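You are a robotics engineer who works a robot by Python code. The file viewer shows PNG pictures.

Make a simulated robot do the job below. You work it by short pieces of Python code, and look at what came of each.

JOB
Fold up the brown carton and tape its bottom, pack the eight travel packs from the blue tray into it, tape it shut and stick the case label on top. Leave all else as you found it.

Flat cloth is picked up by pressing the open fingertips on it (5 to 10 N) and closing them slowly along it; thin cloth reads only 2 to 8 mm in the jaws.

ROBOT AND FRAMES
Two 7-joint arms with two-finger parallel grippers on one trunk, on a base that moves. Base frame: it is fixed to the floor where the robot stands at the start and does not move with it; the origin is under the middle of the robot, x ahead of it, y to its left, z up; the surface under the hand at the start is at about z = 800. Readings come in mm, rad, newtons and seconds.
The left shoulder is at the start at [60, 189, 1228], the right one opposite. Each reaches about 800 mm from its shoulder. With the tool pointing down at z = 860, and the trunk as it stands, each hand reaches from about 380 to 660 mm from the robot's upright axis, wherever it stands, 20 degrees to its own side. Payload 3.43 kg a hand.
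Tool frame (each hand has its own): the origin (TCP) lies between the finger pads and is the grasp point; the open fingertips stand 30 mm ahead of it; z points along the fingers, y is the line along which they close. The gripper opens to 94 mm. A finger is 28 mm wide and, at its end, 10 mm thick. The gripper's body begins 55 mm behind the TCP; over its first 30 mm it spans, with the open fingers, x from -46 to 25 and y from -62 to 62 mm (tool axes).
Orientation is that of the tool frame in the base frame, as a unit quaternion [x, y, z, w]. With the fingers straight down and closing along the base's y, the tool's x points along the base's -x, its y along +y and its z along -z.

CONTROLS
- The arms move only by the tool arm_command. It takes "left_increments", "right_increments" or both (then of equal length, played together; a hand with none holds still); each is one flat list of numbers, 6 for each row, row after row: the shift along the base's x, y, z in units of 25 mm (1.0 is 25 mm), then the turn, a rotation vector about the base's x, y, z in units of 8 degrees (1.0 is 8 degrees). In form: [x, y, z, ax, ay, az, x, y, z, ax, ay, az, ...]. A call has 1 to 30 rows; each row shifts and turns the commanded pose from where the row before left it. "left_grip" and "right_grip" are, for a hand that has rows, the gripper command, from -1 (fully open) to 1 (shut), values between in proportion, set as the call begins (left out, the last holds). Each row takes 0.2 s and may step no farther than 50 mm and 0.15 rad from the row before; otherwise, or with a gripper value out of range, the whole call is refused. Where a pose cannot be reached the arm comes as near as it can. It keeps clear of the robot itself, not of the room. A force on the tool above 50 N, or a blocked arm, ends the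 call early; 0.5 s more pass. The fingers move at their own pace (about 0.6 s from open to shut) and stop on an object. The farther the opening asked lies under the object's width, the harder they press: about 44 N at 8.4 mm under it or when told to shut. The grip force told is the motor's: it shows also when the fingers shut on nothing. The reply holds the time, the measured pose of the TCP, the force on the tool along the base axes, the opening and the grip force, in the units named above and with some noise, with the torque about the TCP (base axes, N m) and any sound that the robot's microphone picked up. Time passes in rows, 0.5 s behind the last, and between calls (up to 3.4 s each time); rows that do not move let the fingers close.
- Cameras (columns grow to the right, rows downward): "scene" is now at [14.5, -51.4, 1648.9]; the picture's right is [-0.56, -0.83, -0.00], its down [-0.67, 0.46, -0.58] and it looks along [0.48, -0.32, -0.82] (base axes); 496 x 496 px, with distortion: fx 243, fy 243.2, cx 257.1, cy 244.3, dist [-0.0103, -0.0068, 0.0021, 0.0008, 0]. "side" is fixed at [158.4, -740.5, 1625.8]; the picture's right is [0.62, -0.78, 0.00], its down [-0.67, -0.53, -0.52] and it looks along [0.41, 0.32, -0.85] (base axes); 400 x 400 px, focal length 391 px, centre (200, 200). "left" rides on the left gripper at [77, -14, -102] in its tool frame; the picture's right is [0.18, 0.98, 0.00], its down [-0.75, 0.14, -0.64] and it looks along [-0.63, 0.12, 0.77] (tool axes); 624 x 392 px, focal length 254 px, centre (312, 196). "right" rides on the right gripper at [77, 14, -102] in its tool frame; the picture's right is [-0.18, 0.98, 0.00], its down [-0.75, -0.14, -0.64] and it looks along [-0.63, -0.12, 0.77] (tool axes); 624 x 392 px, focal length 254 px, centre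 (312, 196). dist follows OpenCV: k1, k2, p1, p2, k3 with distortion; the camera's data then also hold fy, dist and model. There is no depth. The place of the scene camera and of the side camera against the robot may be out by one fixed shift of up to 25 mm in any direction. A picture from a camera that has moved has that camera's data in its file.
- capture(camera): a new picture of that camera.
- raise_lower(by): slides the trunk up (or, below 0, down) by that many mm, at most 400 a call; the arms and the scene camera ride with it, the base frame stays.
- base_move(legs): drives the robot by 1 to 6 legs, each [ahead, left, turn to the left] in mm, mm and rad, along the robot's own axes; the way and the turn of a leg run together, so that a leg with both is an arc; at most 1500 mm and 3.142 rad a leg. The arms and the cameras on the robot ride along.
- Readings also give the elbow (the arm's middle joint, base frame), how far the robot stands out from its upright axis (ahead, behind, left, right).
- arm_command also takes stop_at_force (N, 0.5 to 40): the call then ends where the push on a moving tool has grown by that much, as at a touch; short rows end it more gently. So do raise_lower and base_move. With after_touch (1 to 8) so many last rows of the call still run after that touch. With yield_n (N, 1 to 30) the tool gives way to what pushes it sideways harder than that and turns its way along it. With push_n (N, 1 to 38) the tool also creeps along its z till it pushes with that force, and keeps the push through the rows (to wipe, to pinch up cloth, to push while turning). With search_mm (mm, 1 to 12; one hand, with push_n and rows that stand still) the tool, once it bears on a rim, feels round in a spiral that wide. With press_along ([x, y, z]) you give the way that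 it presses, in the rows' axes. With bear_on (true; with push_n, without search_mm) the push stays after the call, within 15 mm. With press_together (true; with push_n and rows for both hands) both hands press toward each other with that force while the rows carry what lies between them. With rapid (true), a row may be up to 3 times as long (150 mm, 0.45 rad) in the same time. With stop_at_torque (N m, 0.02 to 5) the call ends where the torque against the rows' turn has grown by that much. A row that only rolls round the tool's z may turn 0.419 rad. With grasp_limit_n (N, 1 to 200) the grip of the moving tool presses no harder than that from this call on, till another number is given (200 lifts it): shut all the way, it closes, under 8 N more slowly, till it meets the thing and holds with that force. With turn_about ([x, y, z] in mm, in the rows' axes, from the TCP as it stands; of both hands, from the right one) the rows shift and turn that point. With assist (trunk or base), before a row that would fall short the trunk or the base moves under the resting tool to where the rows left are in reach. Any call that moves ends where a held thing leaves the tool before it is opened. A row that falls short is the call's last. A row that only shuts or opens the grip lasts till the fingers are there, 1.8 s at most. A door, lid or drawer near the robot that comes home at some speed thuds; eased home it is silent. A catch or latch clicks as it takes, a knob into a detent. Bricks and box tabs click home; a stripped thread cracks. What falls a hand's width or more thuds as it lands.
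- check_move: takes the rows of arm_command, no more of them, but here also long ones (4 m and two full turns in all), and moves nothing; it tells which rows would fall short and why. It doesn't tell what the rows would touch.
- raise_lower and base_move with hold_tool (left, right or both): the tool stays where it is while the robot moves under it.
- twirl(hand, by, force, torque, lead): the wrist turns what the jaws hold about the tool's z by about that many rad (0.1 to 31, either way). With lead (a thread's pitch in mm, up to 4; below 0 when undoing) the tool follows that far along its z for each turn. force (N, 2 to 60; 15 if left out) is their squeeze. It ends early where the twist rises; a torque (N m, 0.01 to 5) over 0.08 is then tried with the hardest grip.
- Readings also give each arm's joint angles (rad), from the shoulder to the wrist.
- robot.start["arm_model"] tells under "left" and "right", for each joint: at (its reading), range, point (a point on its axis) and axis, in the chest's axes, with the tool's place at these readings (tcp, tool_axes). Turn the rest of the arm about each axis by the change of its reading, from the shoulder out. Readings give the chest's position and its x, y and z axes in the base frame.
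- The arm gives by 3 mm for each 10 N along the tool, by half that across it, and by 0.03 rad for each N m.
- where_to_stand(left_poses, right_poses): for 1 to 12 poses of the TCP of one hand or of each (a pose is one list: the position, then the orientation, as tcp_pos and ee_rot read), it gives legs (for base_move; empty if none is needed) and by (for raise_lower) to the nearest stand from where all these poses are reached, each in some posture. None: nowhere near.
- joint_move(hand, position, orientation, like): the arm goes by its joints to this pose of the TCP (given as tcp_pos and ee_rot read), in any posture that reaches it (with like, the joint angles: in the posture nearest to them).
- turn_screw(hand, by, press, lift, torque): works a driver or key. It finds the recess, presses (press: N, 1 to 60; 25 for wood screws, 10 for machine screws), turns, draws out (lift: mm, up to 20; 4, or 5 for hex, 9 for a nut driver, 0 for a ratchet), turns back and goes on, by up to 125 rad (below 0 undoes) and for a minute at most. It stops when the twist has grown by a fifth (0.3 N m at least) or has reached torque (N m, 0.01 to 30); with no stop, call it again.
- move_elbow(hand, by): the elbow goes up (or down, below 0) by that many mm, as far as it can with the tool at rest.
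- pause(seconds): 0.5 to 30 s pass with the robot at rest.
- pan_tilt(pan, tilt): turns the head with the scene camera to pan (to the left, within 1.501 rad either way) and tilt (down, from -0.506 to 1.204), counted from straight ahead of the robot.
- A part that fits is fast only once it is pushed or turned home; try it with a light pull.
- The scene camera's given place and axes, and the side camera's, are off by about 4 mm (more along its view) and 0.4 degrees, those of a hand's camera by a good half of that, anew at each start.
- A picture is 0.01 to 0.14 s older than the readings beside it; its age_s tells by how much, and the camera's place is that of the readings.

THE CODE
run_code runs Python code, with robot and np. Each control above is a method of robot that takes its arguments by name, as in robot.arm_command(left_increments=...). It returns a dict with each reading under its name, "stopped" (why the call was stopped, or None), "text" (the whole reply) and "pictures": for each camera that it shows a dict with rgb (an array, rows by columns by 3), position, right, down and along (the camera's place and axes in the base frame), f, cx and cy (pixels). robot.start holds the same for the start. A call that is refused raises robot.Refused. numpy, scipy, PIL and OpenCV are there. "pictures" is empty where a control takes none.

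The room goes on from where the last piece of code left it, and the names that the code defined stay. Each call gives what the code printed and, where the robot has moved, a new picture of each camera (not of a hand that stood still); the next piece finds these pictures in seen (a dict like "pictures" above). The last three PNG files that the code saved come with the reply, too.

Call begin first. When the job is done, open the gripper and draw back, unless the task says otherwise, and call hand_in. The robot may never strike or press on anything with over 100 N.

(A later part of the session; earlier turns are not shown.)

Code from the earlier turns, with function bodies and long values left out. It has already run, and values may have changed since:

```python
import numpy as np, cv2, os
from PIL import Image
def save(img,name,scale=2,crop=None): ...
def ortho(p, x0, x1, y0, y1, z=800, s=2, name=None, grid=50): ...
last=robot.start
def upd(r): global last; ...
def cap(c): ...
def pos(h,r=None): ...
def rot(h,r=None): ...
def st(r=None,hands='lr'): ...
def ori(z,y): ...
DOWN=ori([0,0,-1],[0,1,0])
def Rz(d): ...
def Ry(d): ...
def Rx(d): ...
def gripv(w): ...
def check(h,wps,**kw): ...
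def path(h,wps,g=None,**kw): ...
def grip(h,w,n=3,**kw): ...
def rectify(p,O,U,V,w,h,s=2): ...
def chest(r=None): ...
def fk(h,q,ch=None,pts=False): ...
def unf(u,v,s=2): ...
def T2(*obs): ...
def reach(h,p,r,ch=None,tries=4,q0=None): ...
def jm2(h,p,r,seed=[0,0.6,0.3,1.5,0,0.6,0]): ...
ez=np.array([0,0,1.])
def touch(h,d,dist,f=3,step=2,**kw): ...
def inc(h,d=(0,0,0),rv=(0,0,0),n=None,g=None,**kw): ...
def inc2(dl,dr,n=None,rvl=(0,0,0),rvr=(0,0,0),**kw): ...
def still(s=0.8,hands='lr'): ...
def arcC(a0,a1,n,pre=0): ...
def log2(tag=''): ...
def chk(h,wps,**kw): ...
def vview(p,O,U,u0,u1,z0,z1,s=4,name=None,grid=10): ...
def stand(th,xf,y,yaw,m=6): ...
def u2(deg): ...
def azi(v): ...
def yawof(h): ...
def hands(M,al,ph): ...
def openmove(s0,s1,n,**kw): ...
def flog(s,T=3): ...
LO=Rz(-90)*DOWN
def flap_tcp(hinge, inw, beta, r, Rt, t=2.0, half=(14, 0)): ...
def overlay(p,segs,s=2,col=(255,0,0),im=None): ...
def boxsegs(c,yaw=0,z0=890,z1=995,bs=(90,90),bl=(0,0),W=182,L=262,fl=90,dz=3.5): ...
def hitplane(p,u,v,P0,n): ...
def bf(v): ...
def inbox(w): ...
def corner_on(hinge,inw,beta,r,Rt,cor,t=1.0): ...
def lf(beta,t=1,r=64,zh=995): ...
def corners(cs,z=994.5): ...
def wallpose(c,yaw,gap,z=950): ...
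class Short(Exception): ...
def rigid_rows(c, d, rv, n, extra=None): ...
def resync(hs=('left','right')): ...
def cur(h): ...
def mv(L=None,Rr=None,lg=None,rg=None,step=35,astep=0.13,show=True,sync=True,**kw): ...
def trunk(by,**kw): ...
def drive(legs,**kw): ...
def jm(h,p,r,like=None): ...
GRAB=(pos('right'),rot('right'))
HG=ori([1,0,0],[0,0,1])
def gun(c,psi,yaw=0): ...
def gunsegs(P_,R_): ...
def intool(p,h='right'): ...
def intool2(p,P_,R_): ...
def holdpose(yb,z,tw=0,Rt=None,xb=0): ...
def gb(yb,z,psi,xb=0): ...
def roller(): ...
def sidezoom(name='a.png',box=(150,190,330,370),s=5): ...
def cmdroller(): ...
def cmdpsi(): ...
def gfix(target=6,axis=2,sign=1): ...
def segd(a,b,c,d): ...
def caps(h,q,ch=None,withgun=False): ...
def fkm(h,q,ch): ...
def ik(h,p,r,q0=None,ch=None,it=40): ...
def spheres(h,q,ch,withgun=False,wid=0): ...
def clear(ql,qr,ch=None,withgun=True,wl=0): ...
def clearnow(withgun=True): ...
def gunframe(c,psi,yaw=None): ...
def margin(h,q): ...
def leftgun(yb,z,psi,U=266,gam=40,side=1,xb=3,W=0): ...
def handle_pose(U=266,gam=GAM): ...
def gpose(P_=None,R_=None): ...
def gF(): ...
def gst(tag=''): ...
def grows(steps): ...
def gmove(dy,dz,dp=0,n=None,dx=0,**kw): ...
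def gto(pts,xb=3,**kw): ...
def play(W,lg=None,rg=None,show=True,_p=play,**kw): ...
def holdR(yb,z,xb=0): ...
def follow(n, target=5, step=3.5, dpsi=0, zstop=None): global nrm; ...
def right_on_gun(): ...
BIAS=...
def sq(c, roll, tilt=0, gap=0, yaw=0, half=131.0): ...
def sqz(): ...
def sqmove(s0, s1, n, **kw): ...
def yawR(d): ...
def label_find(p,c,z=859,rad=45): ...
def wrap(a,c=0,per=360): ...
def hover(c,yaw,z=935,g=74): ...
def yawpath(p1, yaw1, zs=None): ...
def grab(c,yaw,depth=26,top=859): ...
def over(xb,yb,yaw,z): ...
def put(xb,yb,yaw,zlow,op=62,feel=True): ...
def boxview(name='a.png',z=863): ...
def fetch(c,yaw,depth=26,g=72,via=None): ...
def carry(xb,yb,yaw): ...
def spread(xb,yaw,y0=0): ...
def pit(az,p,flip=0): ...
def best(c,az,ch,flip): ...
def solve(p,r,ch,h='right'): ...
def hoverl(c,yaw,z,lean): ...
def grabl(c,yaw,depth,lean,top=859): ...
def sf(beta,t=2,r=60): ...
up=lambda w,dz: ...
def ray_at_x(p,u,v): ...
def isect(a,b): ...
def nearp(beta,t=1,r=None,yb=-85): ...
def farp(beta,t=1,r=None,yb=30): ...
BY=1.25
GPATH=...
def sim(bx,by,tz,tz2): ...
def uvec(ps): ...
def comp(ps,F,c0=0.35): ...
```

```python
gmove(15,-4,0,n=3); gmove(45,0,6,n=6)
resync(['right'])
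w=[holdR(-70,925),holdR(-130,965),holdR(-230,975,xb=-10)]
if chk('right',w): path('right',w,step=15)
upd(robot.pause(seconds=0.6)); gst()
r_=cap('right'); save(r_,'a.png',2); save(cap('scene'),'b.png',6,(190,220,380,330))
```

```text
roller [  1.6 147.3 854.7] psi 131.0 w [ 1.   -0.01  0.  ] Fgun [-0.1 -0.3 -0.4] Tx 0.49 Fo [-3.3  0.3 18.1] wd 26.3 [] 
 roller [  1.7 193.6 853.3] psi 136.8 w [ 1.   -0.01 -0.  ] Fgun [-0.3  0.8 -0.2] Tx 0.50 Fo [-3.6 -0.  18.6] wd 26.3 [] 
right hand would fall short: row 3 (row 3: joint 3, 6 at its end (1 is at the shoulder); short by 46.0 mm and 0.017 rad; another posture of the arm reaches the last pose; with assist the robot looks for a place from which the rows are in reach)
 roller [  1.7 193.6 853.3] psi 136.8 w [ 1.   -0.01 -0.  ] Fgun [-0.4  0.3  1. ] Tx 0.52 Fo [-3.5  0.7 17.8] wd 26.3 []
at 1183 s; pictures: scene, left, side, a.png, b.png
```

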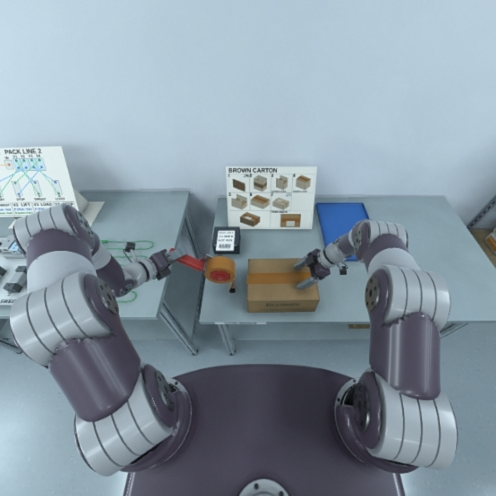

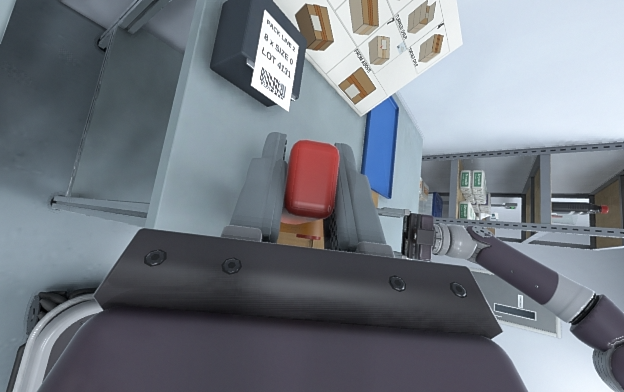

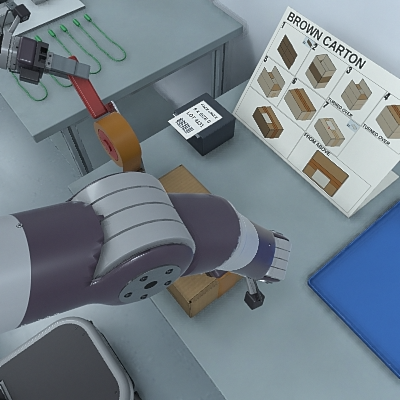

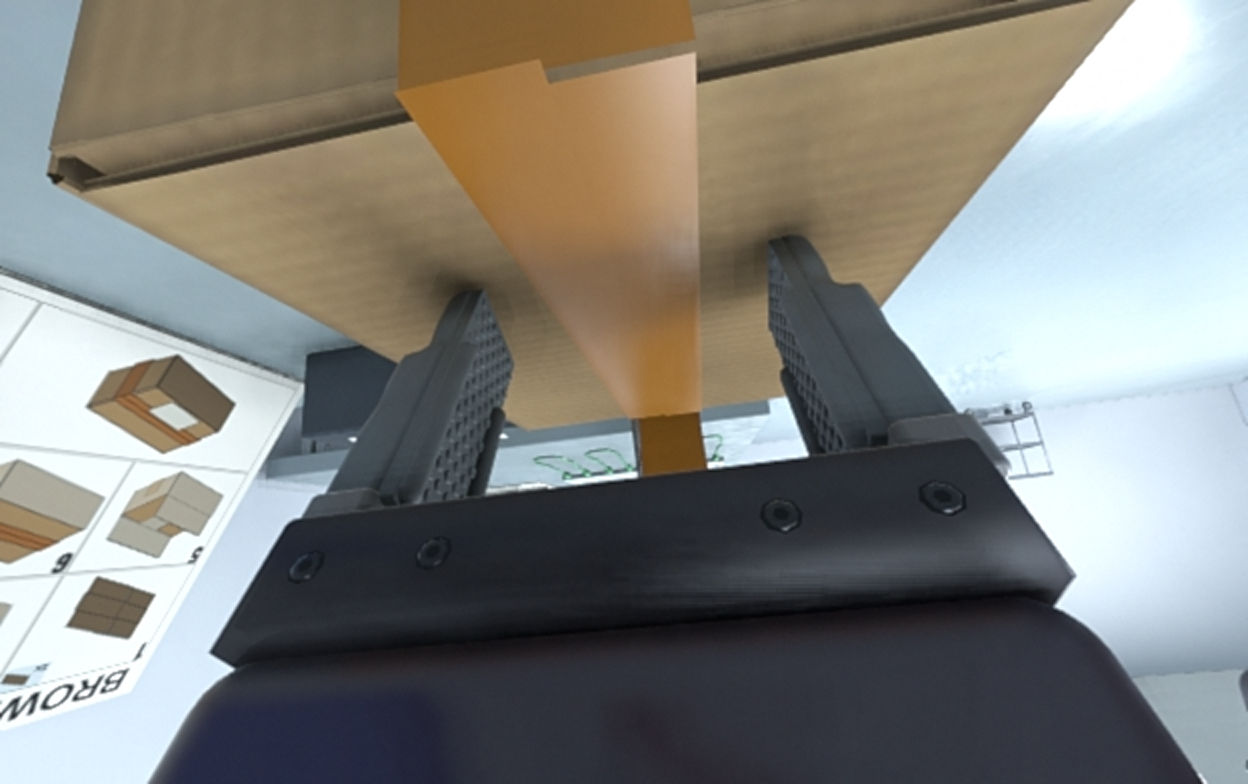

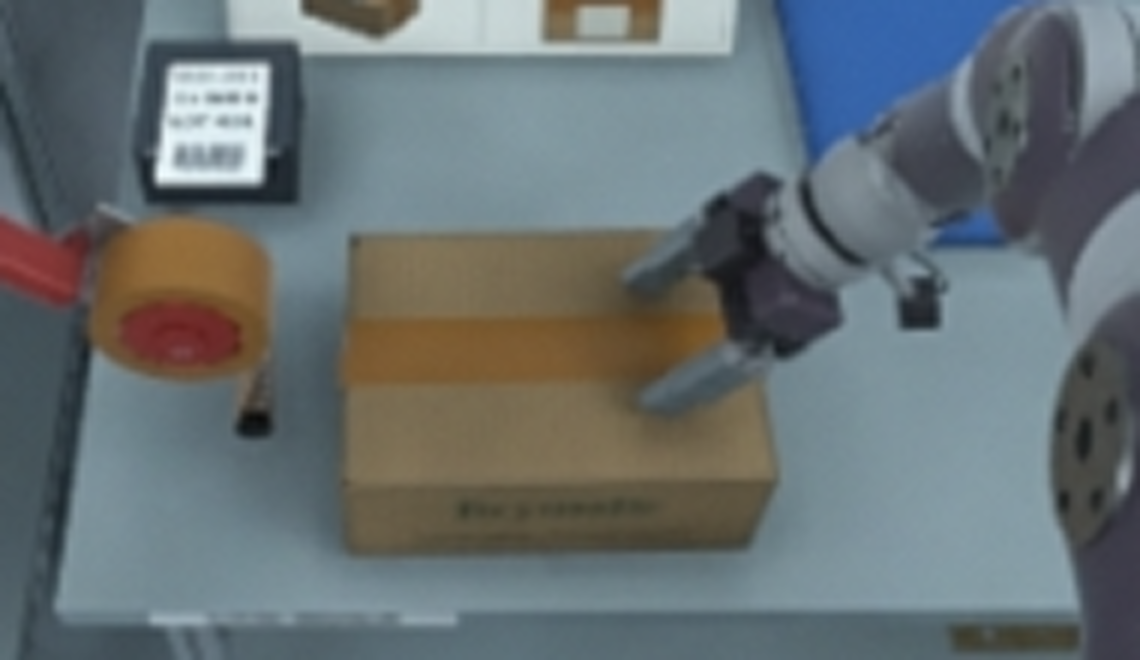

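```python
w=[holdR(-70,925),holdR(-130,965,xb=-20),holdR(-230,975,xb=-70)]
if chk('right',w): path('right',w,step=15)
upd(robot.pause(seconds=0.6)); gst()
r_=cap('right'); save(r_,'a.png',2); vview(r_,bf([0,-131.5,0]),u2(BY),-110,110,790,930,5,'b.png',10)
```

```text
every row is in reach
r p [ 457.2 -606.4 1002.1] z [-0.    0.57 -0.82] y [-1.   -0.02 -0.01] F [-1.   0.3 -0.7] T [-0.01 -0.01 -0.02] w 78.2 g 0.0
 roller [  3.6 192.5 852.8] psi 136.8 w [ 1.   -0.01 -0.  ] Fgun [ 0.1 -0.1 -0.6] Tx 0.50 Fo [-0.1 -0.2  0.7] wd 26.3 []
at 1187 s; pictures: scene, right, side, a.png, b.png
```

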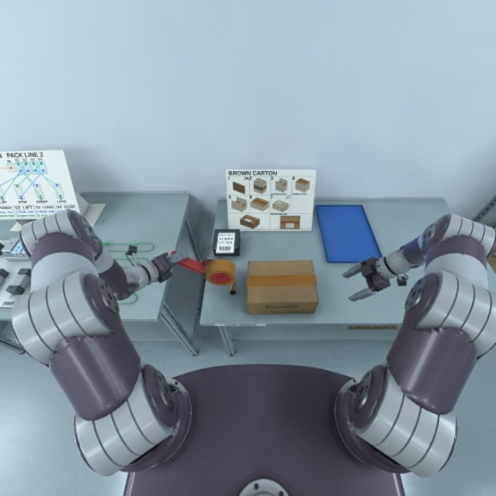

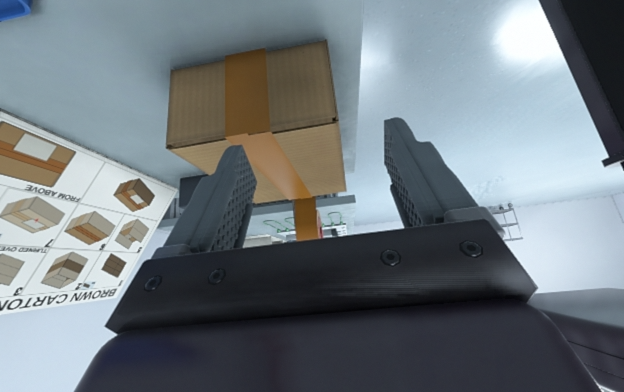

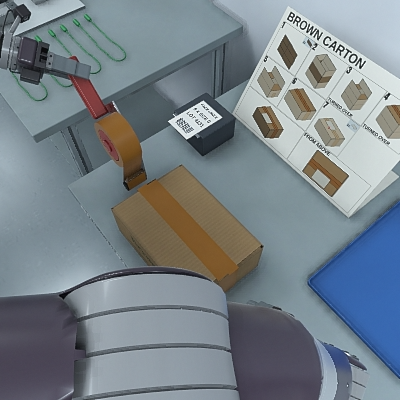

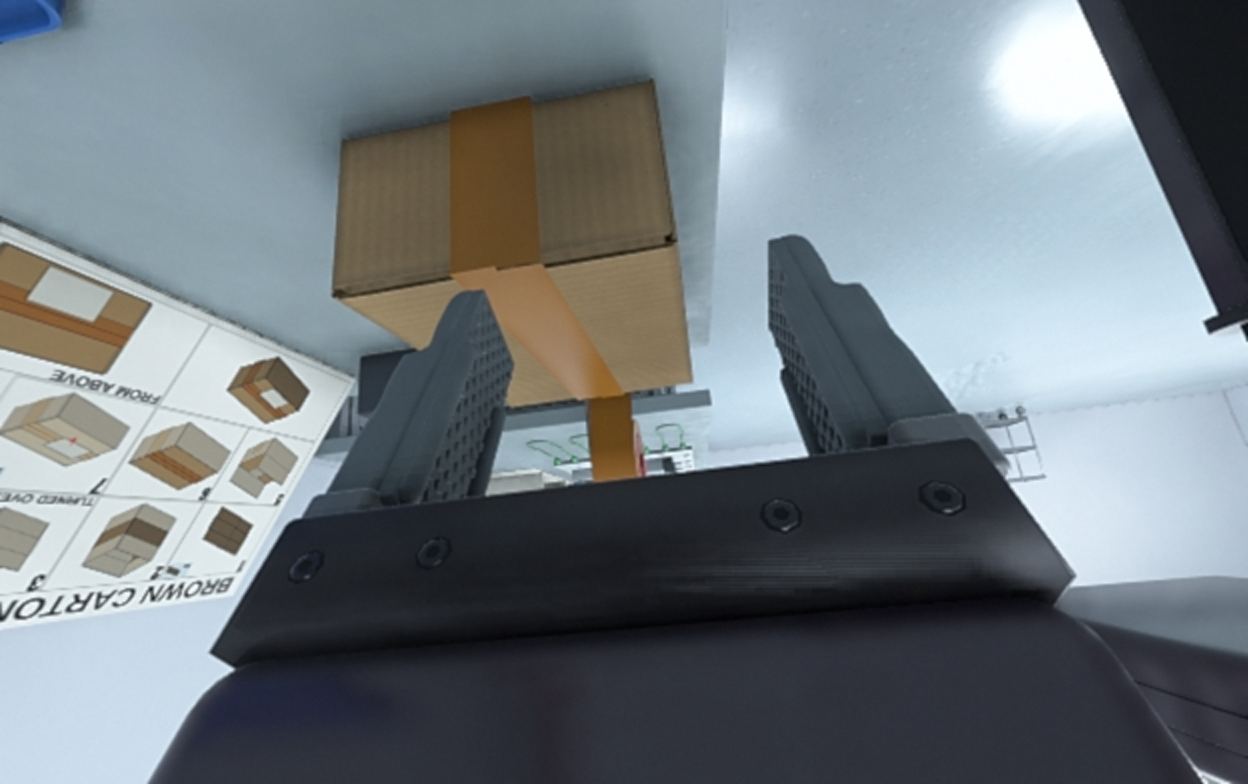

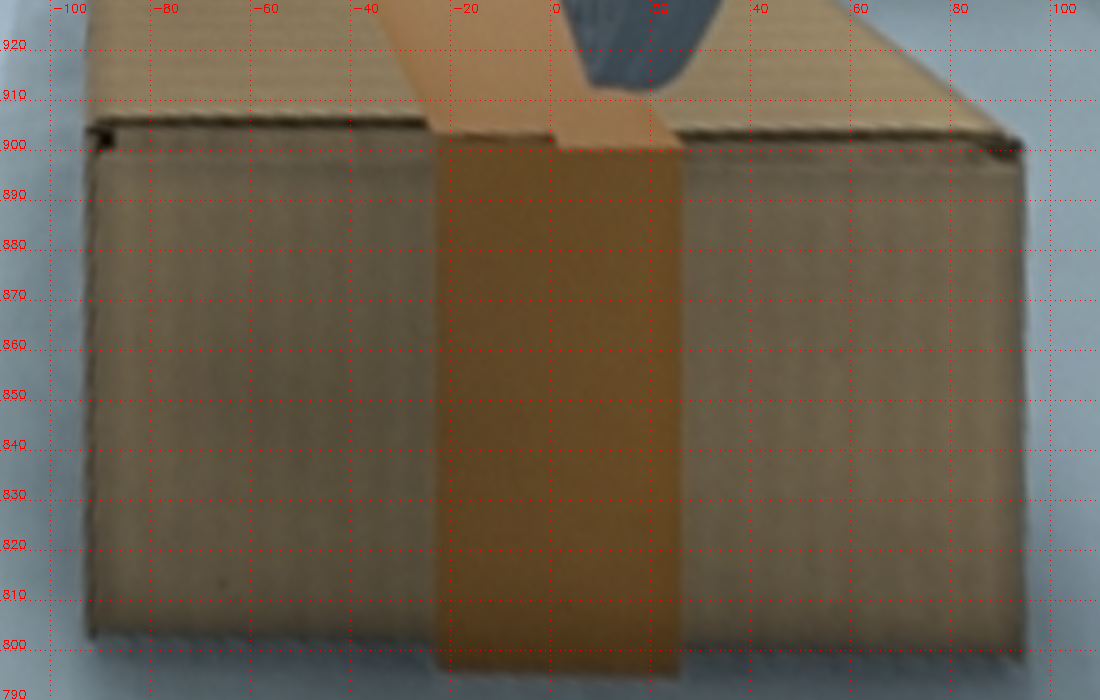

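```python
w=[leftgun(195,975,137,gam=42),leftgun(70,975,137,gam=42)]
wr=[holdR(-230,1020,xb=-90)]
if chk('left',w) and chk('right',wr):
    path('left',w,step=20); gst(); path('right',wr,g=52)
    qd=np.array([0.25,0.403,1.267,1.738,-0.257,-1.834,0.283]); q0=np.array(last['right_joint angles'])
    print([fk('right',q0+(qd-q0)*t)[0].round().tolist() for t in np.linspace(0,1,7)])
    jm('right',(450,-520,1130),Rx(-70)*HG,qd)
    pg,Rg=right_on_gun(); print(pg.round(1),Rg.as_matrix().T.round(2))
```

```text
every row is in reach
every row is in reach
l p [ 524.4 -127.  1181.2] z [ 0.76 -0.47 -0.45] y [ 0.01 -0.68  0.73] F [-0.3 -0.2 -4.2] T [ 0.48  0.03 -0.02] w 26.3 g 44.0
 roller [  7.   69.5 974.4] psi 137.0 w [1. 0. 0.] Fgun [-0.3 -0.2 -4.2] Tx 0.48 Fo [-0.1  0.1 -0.6] wd 26.3 [] 
r p [ 435.  -608.2 1047.5] z [-0.    0.57 -0.82] y [-1.   -0.02 -0.01] F [0.2 0.7 0.4] T [ 0.   -0.02  0.02] w 52.3 g 0.0
[[435.0, -607.0, 1049.0], [425.0, -637.0, 998.0], [432.0, -662.0, 981.0], [453.0, -664.0, 993.0], [474.0, -635.0, 1030.0], [478.0, -581.0, 1085.0], [451.0, -521.0, 1152.0]]
r p [ 450.8 -521.  1127.6] z [ 1. -0. -0.] y [0.   0.94 0.34] F [ 0.4 -0.1  0.4] T [-0.01  0.01  0.  ] w 52.3 g 0.1
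[0.239, 0.487, 1.379, 1.548, -0.241, -1.836, 0.286]
[ 521.7 -180.1 1131.1] [[ 0.02 -0.74 -0.67]
 [-0.01  0.67 -0.74]
 [ 1.    0.02  0.  ]]
at 1195 s; pictures: scene, right, left, side
```

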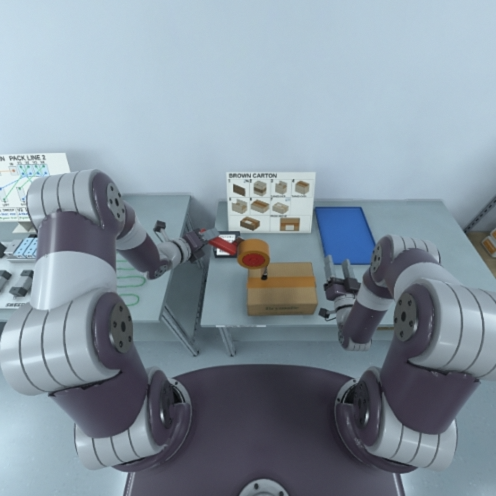

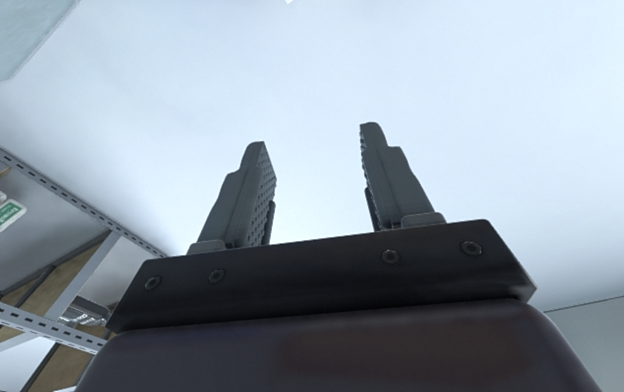

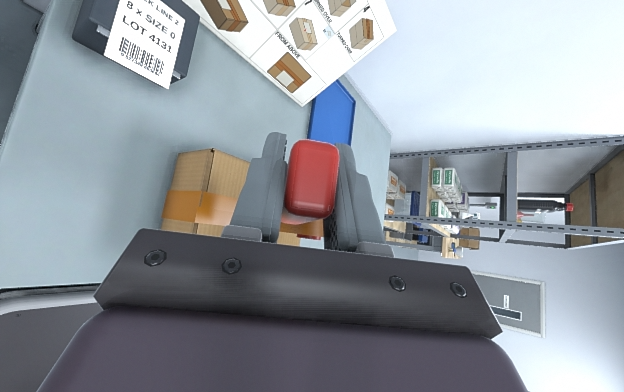

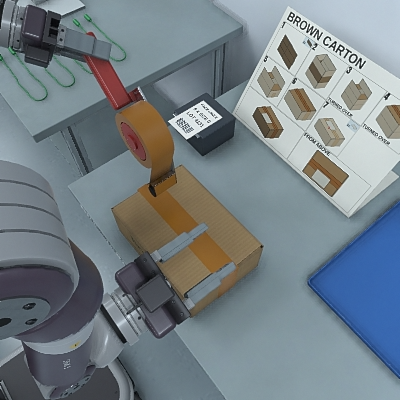

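```python
pg,Rg=right_on_gun(); b=pg-82*Rg.as_matrix()[:,2]
w=[((435,-330,1135),Rx(-115)*HG),(b,Rg)]
if chk('right',w+[(pg,Rg)]):
    path('right',w,step=25); upd(robot.pause(seconds=0.5)); print(clearnow(False))
    pg,Rg=right_on_gun(); r_=cap('right'); S=gunsegs(pg,Rg)
    for sy in (-10,10): S.append((pg+Rg.apply([30,sy,-10]),pg+Rg.apply([-93,sy,-10])))
    Image.fromarray(overlay(r_,S)).save('a.png')
```

```text
every row is in reach
r p [ 438.4 -179.6 1131.4] z [1.   0.03 0.  ] y [-0.02  0.67 -0.74] F [-0.1  0.3  0. ] T [ 0.03 -0.02 -0.02] w 52.3 g 0.1
(62, 'up1', 'up2')
at 1200 s; pictures: scene, right, side, a.png
```

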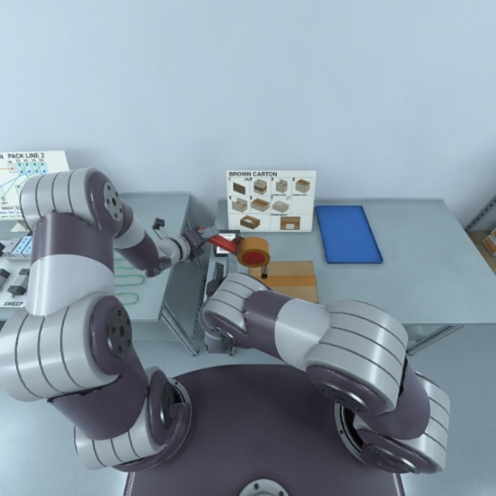

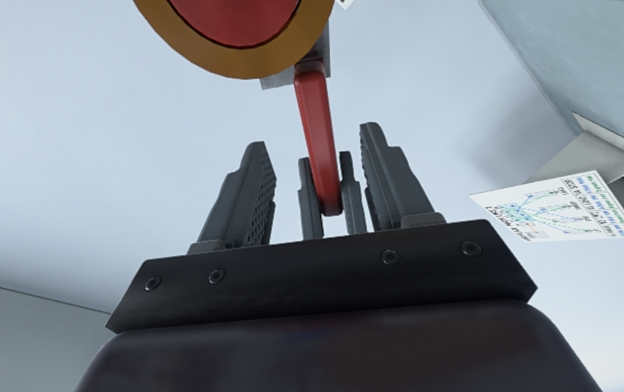

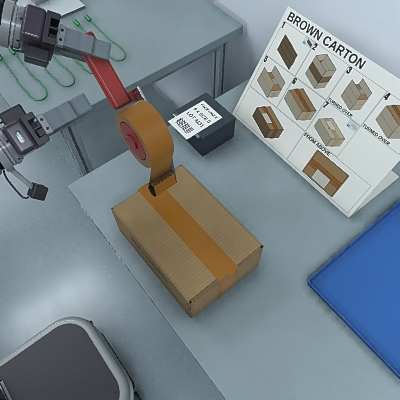

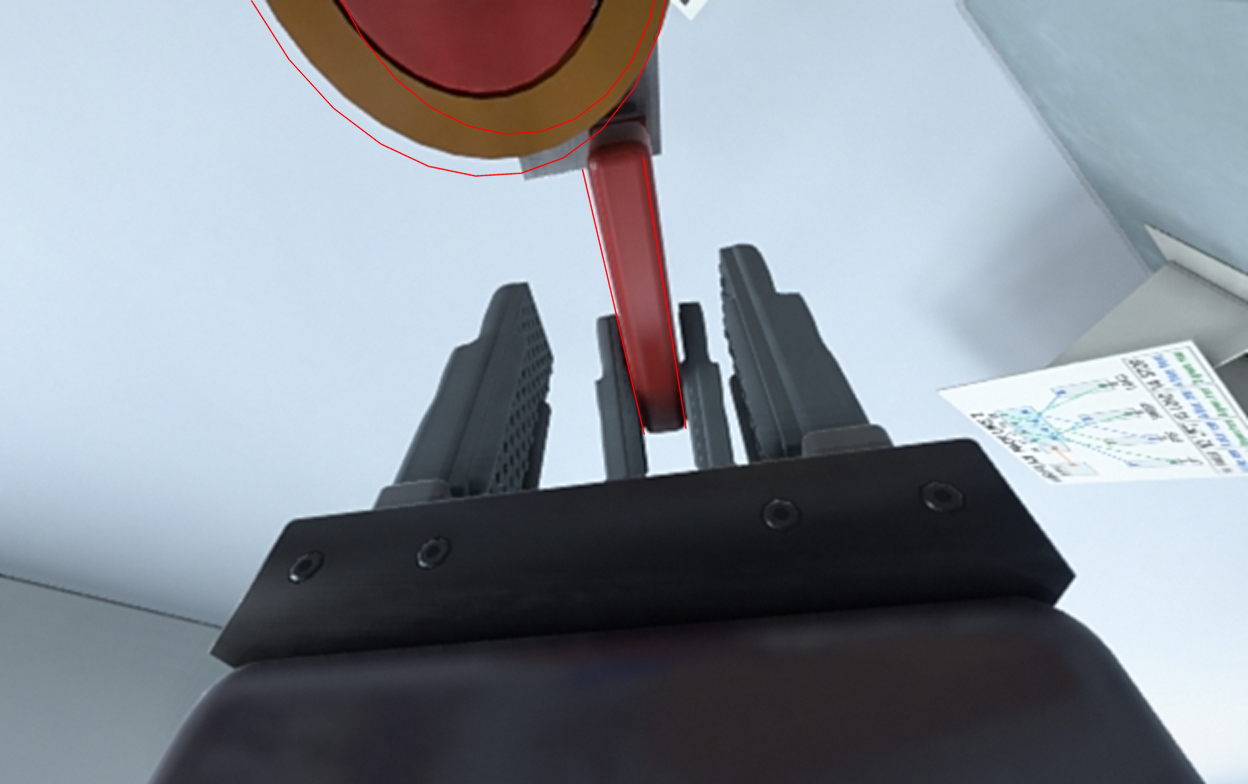

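```python
pg,Rg=right_on_gun(); tgt=pg+Rg.apply([0,1,1])
r=path('right',[(tgt,Rg)],step=8,stop_at_force=6)
if r['stopped']: raise Short('touch')
grip('right',0,7,grasp_limit_n=200); st()
if not 22<last['right_width']<30: raise Short('grip')
grip('left',64,4); GH='right'; resync()
pl,rl=cur('left'); zz=rl.as_matrix()[:,2]
w=[(pl-80*zz,rl),(pl-140*zz+[0,110,0],rl)]
if chk('left',w): path('left',w,step=15)
st(); r_=cap('right'); Image.fromarray(overlay(r_,gunsegs(pos('right'),rot('right')))).save('a.png')
```

```text
r p [ 520.9 -177.  1134.2] z [ 1.    0.02 -0.  ] y [-0.02  0.67 -0.74] F [-0.2  0.8  0.1] T [ 0.05  0.   -0.03] w 52.3 g 0.0
r p [ 521.  -176.5 1133.8] z [ 1.    0.03 -0.  ] y [-0.02  0.67 -0.74] F [0.  0.8 0.3] T [ 0.04 -0.17  0.16] w 26.4 g 43.9
l p [ 524.3 -124.8 1181.9] z [ 0.75 -0.48 -0.45] y [ 0.01 -0.67  0.74] F [ 0.6 -0.3 -2.3] T [ 0.35  0.15 -0.13] w 26.3 g 44.1
r p [ 521.  -176.5 1133.8] z [ 1.    0.03 -0.  ] y [-0.02  0.67 -0.74] F [0.  0.8 0.3] T [ 0.04 -0.17  0.16] w 26.4 g 43.9
l p [ 522.5 -126.8 1181.2] z [ 0.75 -0.48 -0.45] y [ 0.02 -0.67  0.74] F [-0.2 -0.   0.4] T [-0.01  0.01  0.  ] w 64.4 g 0.0
every row is in reach
l p [ 418.5   49.4 1242.1] z [ 0.75 -0.48 -0.45] y [ 0.02 -0.67  0.74] F [-0.1 -0.2  0.2] T [-0.03  0.    0.  ] w 64.4 g 0.0
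l p [ 418.5   49.4 1242.1] z [ 0.75 -0.48 -0.45] y [ 0.02 -0.67  0.74] F [-0.1 -0.2  0.2] T [-0.03  0.    0.  ] w 64.4 g 0.0
r p [ 521.2 -176.  1133. ] z [ 1.    0.03 -0.  ] y [-0.02  0.68 -0.74] F [0.9 0.2 0. ] T [ 0.32  0.05 -0.02] w 26.4 g 44.1
at 1211 s; pictures: scene, right, left, side, a.png
```

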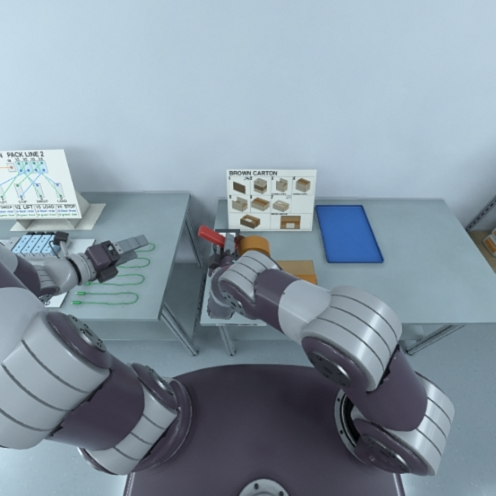

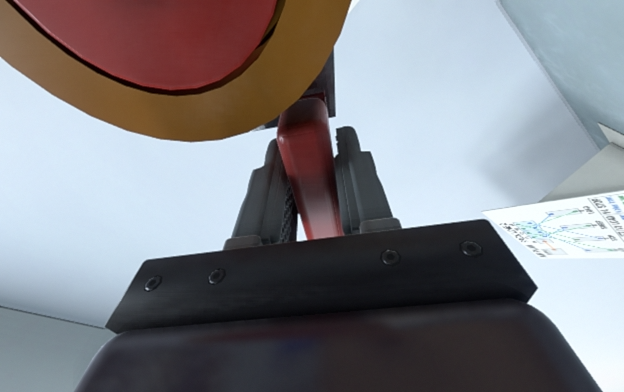

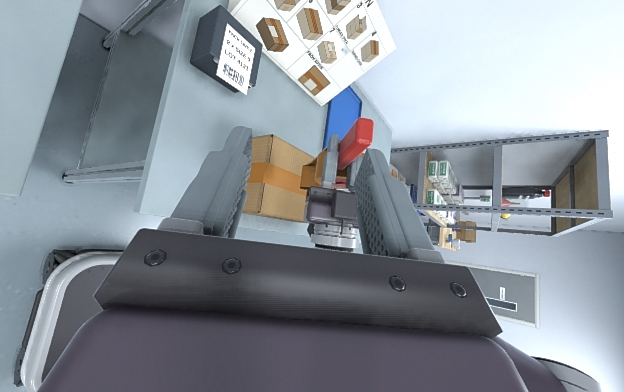

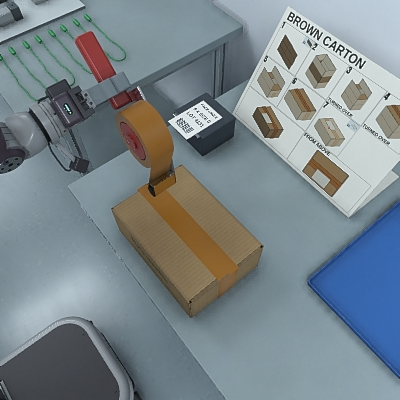

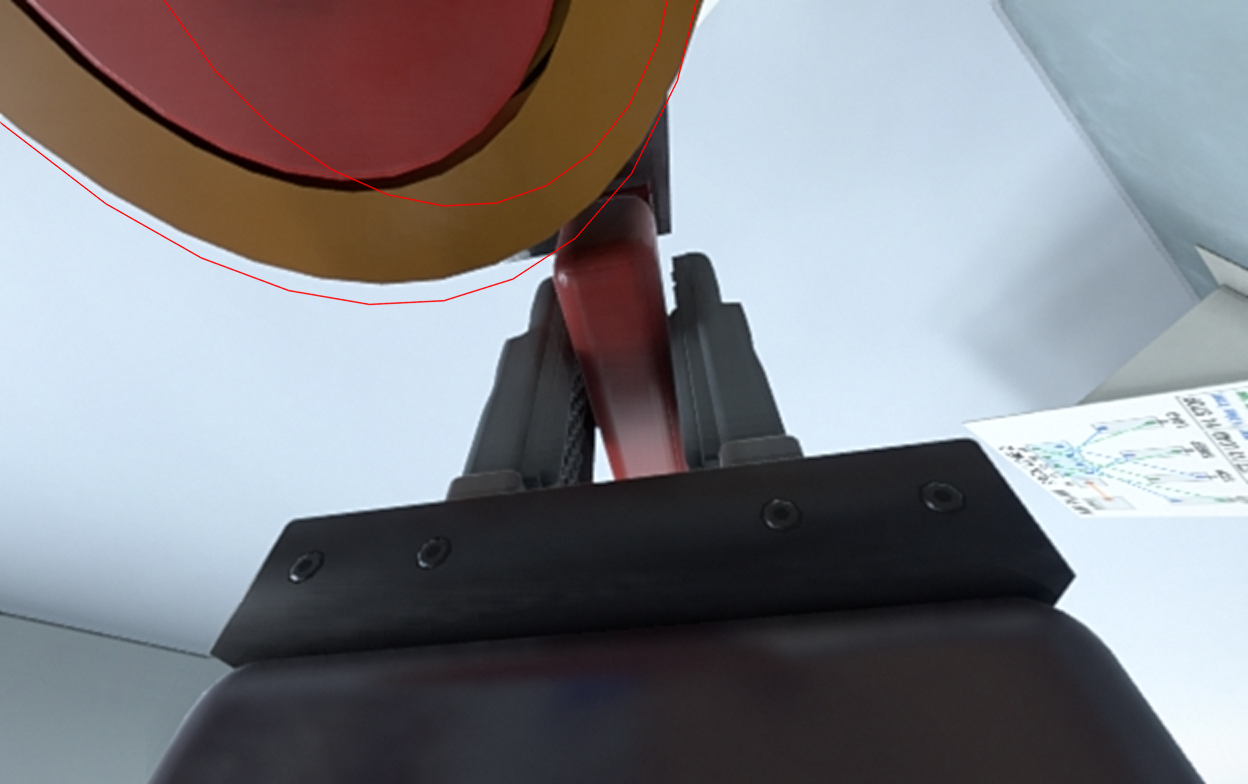

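```python
BIAS['right']=np.zeros(3)
w=[((510,-260,1165),Rx(-125)*HG),((495,-480,1180),Rx(-75)*HG),((490,-700,1180),Rx(-20)*HG),((490,-700,1180),HG)]
if chk('right',w):
    path('right',w,step=28,astep=0.11)
    c=chest()[0]; drive([[45-c[0],-420-c[1],0]]); trunk(1270-chest()[0][2])
    G3=(GRAB[0]+[0.5,-2,0],GRAB[1])
    w=GPATH[::-1]+[((560,-850,960),G3[1]),(G3[0]+[0,0,30],G3[1])]
    if chk('right',w): path('right',w,step=28,astep=0.11); upd(robot.pause(seconds=0.5)); st(None,'r')
```

```text
every row is in reach
r p [ 488.7 -698.3 1181.9] z [ 1.    0.01 -0.01] y [0.01 0.01 1.  ] F [-0.3  0.2 -4.4] T [-0.31  0.    0.01] w 26.4 g 44.4
l p [ 450.9  -81.7 1242.4] z [ 0.75 -0.47 -0.45] y [ 0.02 -0.68  0.74] F [ 0.2 -0.5  0.5] T [0.01 0.   0.02] w 64.4 g 0.1
r p [ 522.9 -827.  1181.7] z [ 1.    0.01 -0.  ] y [0.   0.01 1.  ] F [-0.4  0.7 -4.4] T [-0.36  0.03  0.02] w 26.4 g 44.4
chest [  46. -419. 1324.] heading 0.006000000000000005
l p [ 450.1  -82.3 1189.1] z [ 0.75 -0.47 -0.45] y [ 0.02 -0.68  0.74] F [-0.3 -0.3  0.4] T [-0.01  0.01  0.  ] w 64.4 g 0.1
r p [ 524.1 -826.9 1126.4] z [ 1.    0.01 -0.  ] y [0.   0.01 1.  ] F [ 1.  -0.9 -4.8] T [-0.34 -0.01  0.01] w 26.4 g 44.4
chest [  44. -419. 1270.]
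right hand would fall short: row 4 (row 4: the arm can't take that pose from this posture; short by 22.0 mm and 0.489 rad; another posture of the arm reaches the last pose; with assist the robot looks for a place from which the rows are in reach)
at 1221 s; pictures: scene, right, left, side
```

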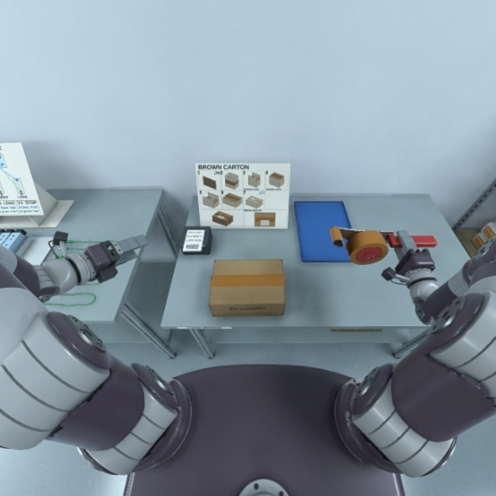

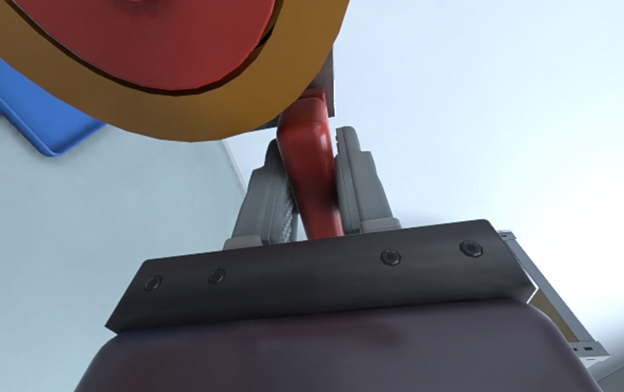

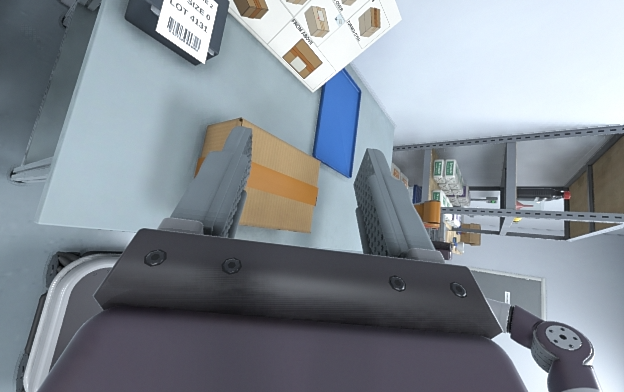

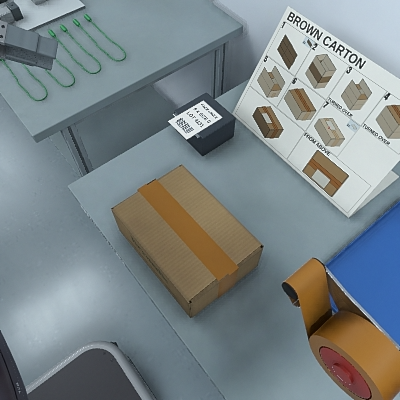

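```python
P_,M_,Ps,As=fkm('right',np.array(last['right_joint angles']),chest()); print(Ps.round(1),last['right_joint angles'])
sh=Ps[0]
def gpath(az,r=(476,464,450)):
    a=u2(az); o=np.array([sh[0],sh[1],0])
    return [(o+a*r[0]+ez*1140,Rz(az)*Ry(-90)*LO),(o+a*r[1]+ez*1105,Rz(az)*Ry(-45)*LO),(o+a*r[2]+ez*1070,Rz(az)*LO)]
for az in (-28,-27,-29,-25):
    w=gpath(az)+[((560,-850,960),G3[1]),(G3[0]+[0,0,30],G3[1])]
    print(az,[x[0].round() for x in w[:3]]); 
    if chk('right',w): break
```

```text
[[ 103.6 -605.8 1170.4]
 [ 103.5 -605.8 1270.4]
 [ 153.3 -657.3 1412.1]
 [ 265.3 -773.3 1392. ]
 [ 297.9 -806.9 1311.4]
 [ 316.4 -826.2 1129.4]
 [ 386.4 -825.6 1129.1]] [0.808, 0.469, 1.011, 1.517, -0.817, -1.468, 1.663]
-28 [array([ 524., -829., 1140.]), array([ 513., -824., 1105.]), array([ 501., -817., 1070.])]
every row is in reach
at 1221 s; pictures: scene, side
```

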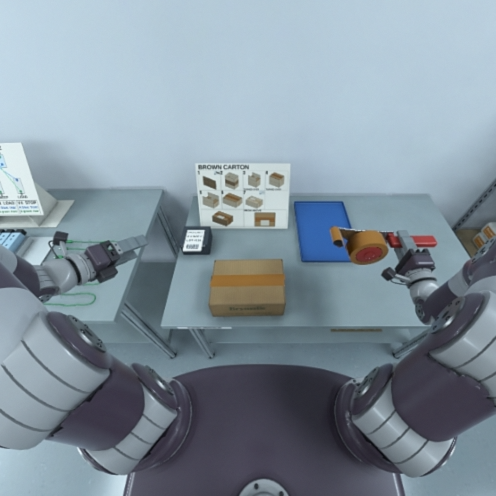

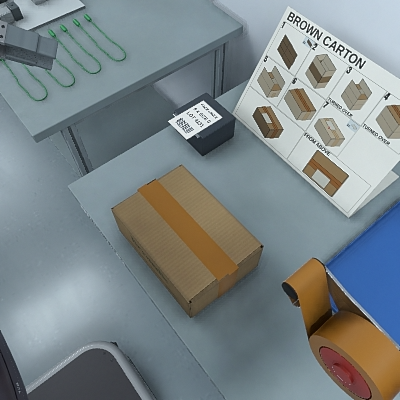

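```python
path('right',w[:3],step=28,astep=0.10); print(last['right_joint angles'])
if chk('right',w[3:]+[G3]):
    path('right',w[3:],step=25); upd(robot.pause(seconds=0.5)); st(None,'r')
```

```text
r p [ 501.5 -817.1 1071. ] z [-0.  0. -1.] y [ 0.88 -0.47 -0.  ] F [ 1.  -0.3 -3.6] T [-0.32  0.07 -0.03] w 26.4 g 44.1
[0.496, 0.661, 0.276, 1.504, 0.0, 0.702, 1.574]
every row is in reach
r p [ 568.8 -856.4  865.9] z [ 0.01  0.   -1.  ] y [0.99 0.17 0.01] F [-0.2  0.5 -4.1] T [-0.34 -0.13 -0.03] w 26.4 g 43.9
r p [ 568.5 -856.1  866.1] z [ 0.  0. -1.] y [0.99 0.17 0.  ] F [ 0.7  0.3 -3.3] T [-0.33 -0.12  0.02] w 26.4 g 44.3
at 1228 s; pictures: scene, right, side
```

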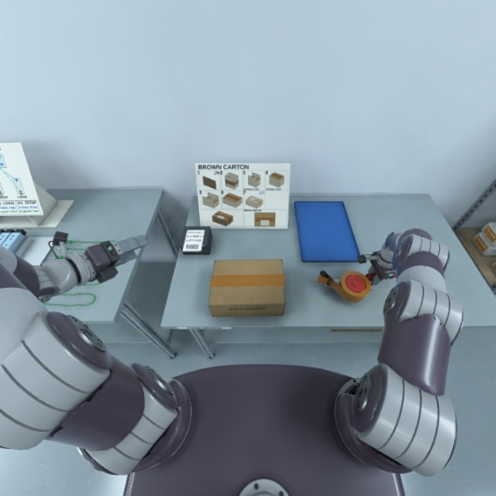

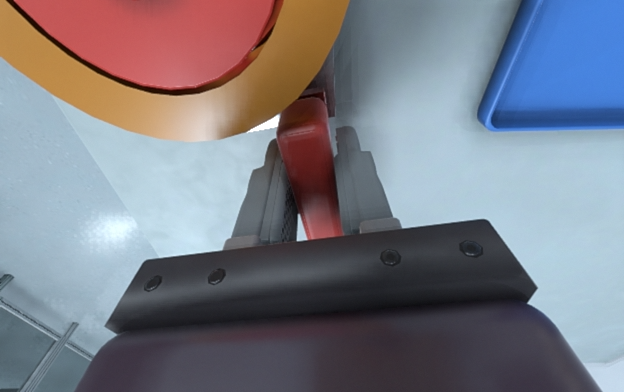

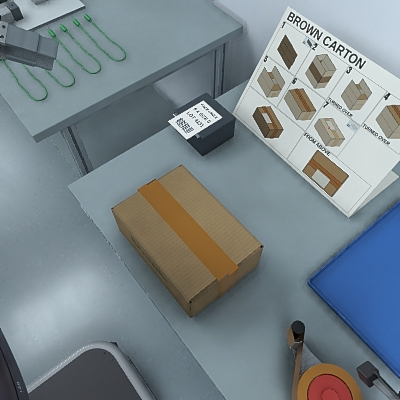

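```python
path('right',[(G3[0]+[0,0,12],G3[1])],step=6,show=False)
r=path('right',[(G3[0]+[0,0,-2],G3[1])],step=1.5,stop_at_force=4.5)
upd(robot.pause(seconds=0.5)); st(None,'r')
grip('right',34,3,show=False); grip('right',46,3)
path('right',[(cur('right')[0]+[0,0,40],G3[1])],step=8,show=False); path('right',[(G3[0]+[0,0,130],G3[1])],step=20); upd(robot.pause(seconds=0.5))
r_=cap('right'); ortho(r_,480,680,-980,-760,841,3,'b.png',20)
```

```text
r p [ 568.1 -854.9  835.5] z [ 0.  0. -1.] y [0.99 0.17 0.  ] F [ 0.1 -0.4 -1.8] T [-0.32 -0.13  0.03] w 26.4 g 44.0
r p [ 567.9 -854.8  835.5] z [ 0.  0. -1.] y [0.99 0.17 0.  ] F [-0.1 -0.8 -1.7] T [-0.28 -0.12  0.01] w 26.4 g 44.3
r p [ 567.7 -853.6  834.1] z [-0.  0. -1.] y [ 0.99  0.17 -0.  ] F [-0.   0.6  0.1] T [-0.01  0.01  0.  ] w 46.2 g 0.0
r p [ 567.9 -857.4  965.8] z [-0.  0. -1.] y [ 0.99  0.17 -0.  ] F [-0.1 -0.2  0.5] T [ 0.02 -0.01  0.  ] w 46.2 g 0.1
at 1238 s; pictures: scene, right, side, b.png
```

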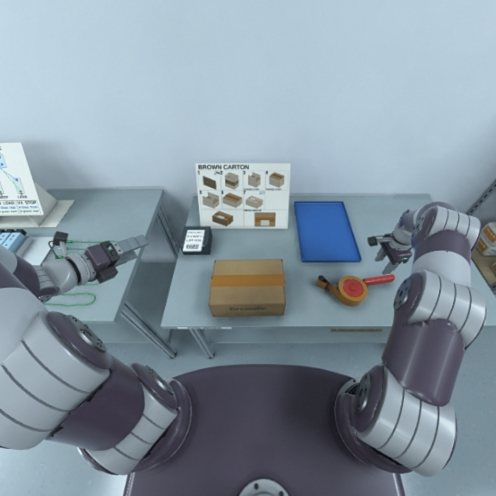

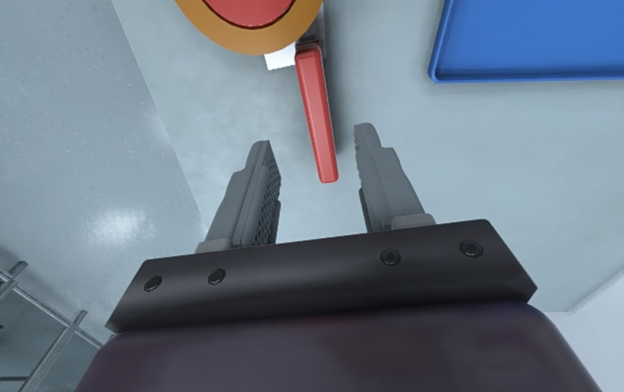

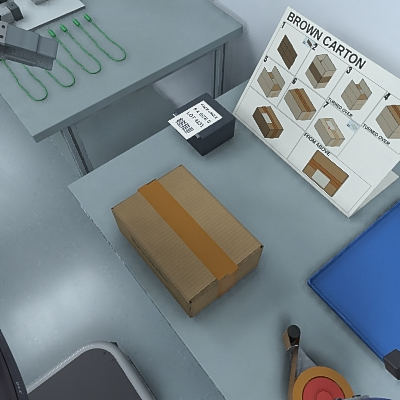

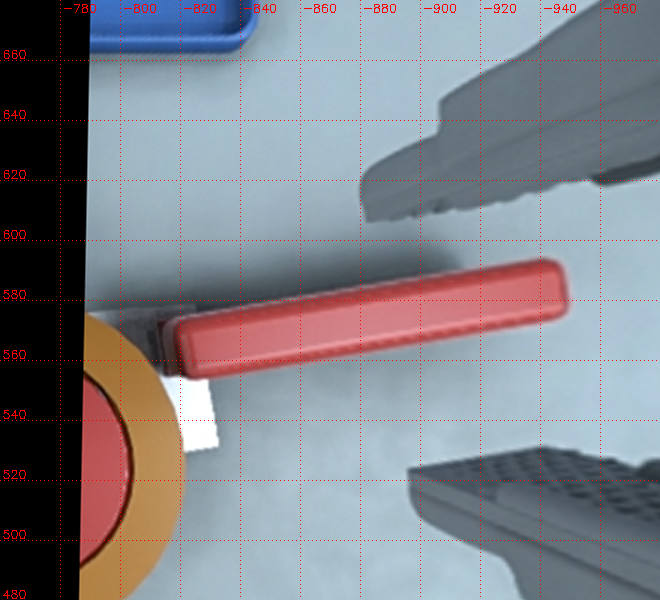

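```python
w=[((520,-800,1060),Rz(-45)*DOWN),((480,-700,1080),DOWN)]
if chk('right',w): path('right',w)
c=chest()[0]; drive([[120-c[0],-330-c[1],0]])
print(last['left_joint angles'])
# left hand level, pointing ahead, camera above
HU=ori([1,0,0],[0,-1,0]); print(HU.as_matrix().T)
for tp in [((640,-140,1030),Ry(20)*HU)]:
    print(check('left',[((540,-60,1120),Ry(20)*HU),tp]))
```

```text
every row is in reach
r p [ 484.  -700.5 1081.9] z [ 0.  0. -1.] y [-0.  1.  0.] F [ 0.1 -0.3  0.1] T [-0.01  0.01  0.02] w 46.2 g 0.1
l p [ 523.2    4.1 1188.5] z [ 0.75 -0.47 -0.45] y [ 0.02 -0.68  0.74] F [-0.3  0.   1. ] T [-0.01  0.03  0.03] w 64.4 g 0.1
r p [ 554.9 -616.4 1083.4] z [ 0.  0. -1.] y [-0.  1.  0.] F [ 0.  -0.6  0.3] T [-0.   -0.03 -0.01] w 46.2 g 0.1
chest [ 119. -332. 1268.] heading 0.0030000000000000027
[0.906, 0.216, 0.553, 1.953, -1.688, -1.105, -1.7]
[[ 0.  0.  1.]
 [ 0. -1.  0.]
 [ 1.  0.  0.]]
left hand would fall short: row 1, 2 (row 1: joint 2, 7 at its end (1 is at the shoulder); short by 3.0 mm and 0.035 rad; the last pose is in reach with the trunk moved by -350.0 mm; with assist the robot looks for a place from which the rows are in reach)
at 1243 s; pictures: scene, right, left, side
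```

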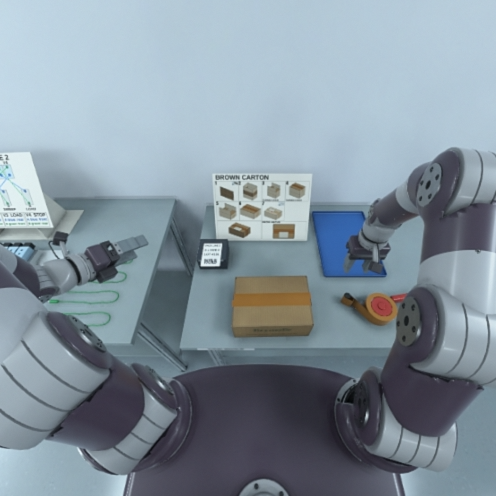

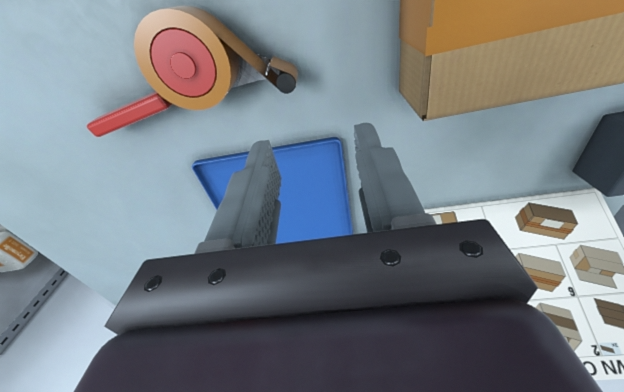

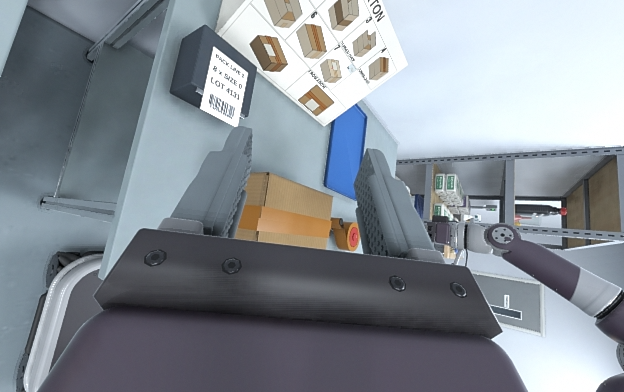

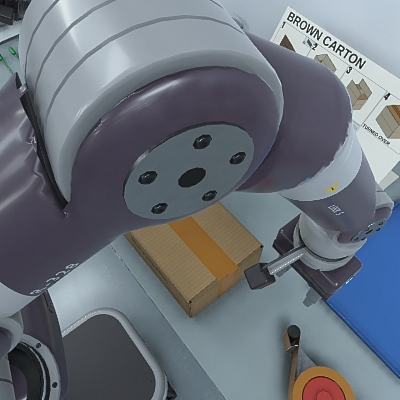

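```python
P_,M_,Ps,As=fkm('right',np.array(last['right_joint angles']),chest()); sh=Ps[0]
az=azi(np.array([810,-430,0])-sh); a=u2(az); o=np.array([sh[0],sh[1],0])
w=[(o+a*450+ez*1060,Rz(az)*DOWN),(o+a*630+ez*985,Rz(az)*Ry(-35)*DOWN)]
if chk('right',w):
    path('right',w,g=94); upd(robot.pause(seconds=0.5)); rc=cap('right'); save(rc,'a.png',2)
    O=np.array([1016,-127,1081.]); V=np.array([888-1016,0,800-1081.]); Lc_=np.linalg.norm(V); V/=Lc_
    im=rectify(rc,O+V*120,np.array([0,-1.,0]),V,430,195,3.5); Image.fromarray(im).save('b.png')
```

```text
every row is in reach
r p [ 801.1 -430.   983.5] z [ 0.57  0.08 -0.82] y [-0.14  0.99 -0.  ] F [-0.1 -0.5 -1.2] T [-0.02  0.01  0.02] w 94.1 g 0.1
at 1247 s; pictures: scene, right, side, a.png, b.png
```

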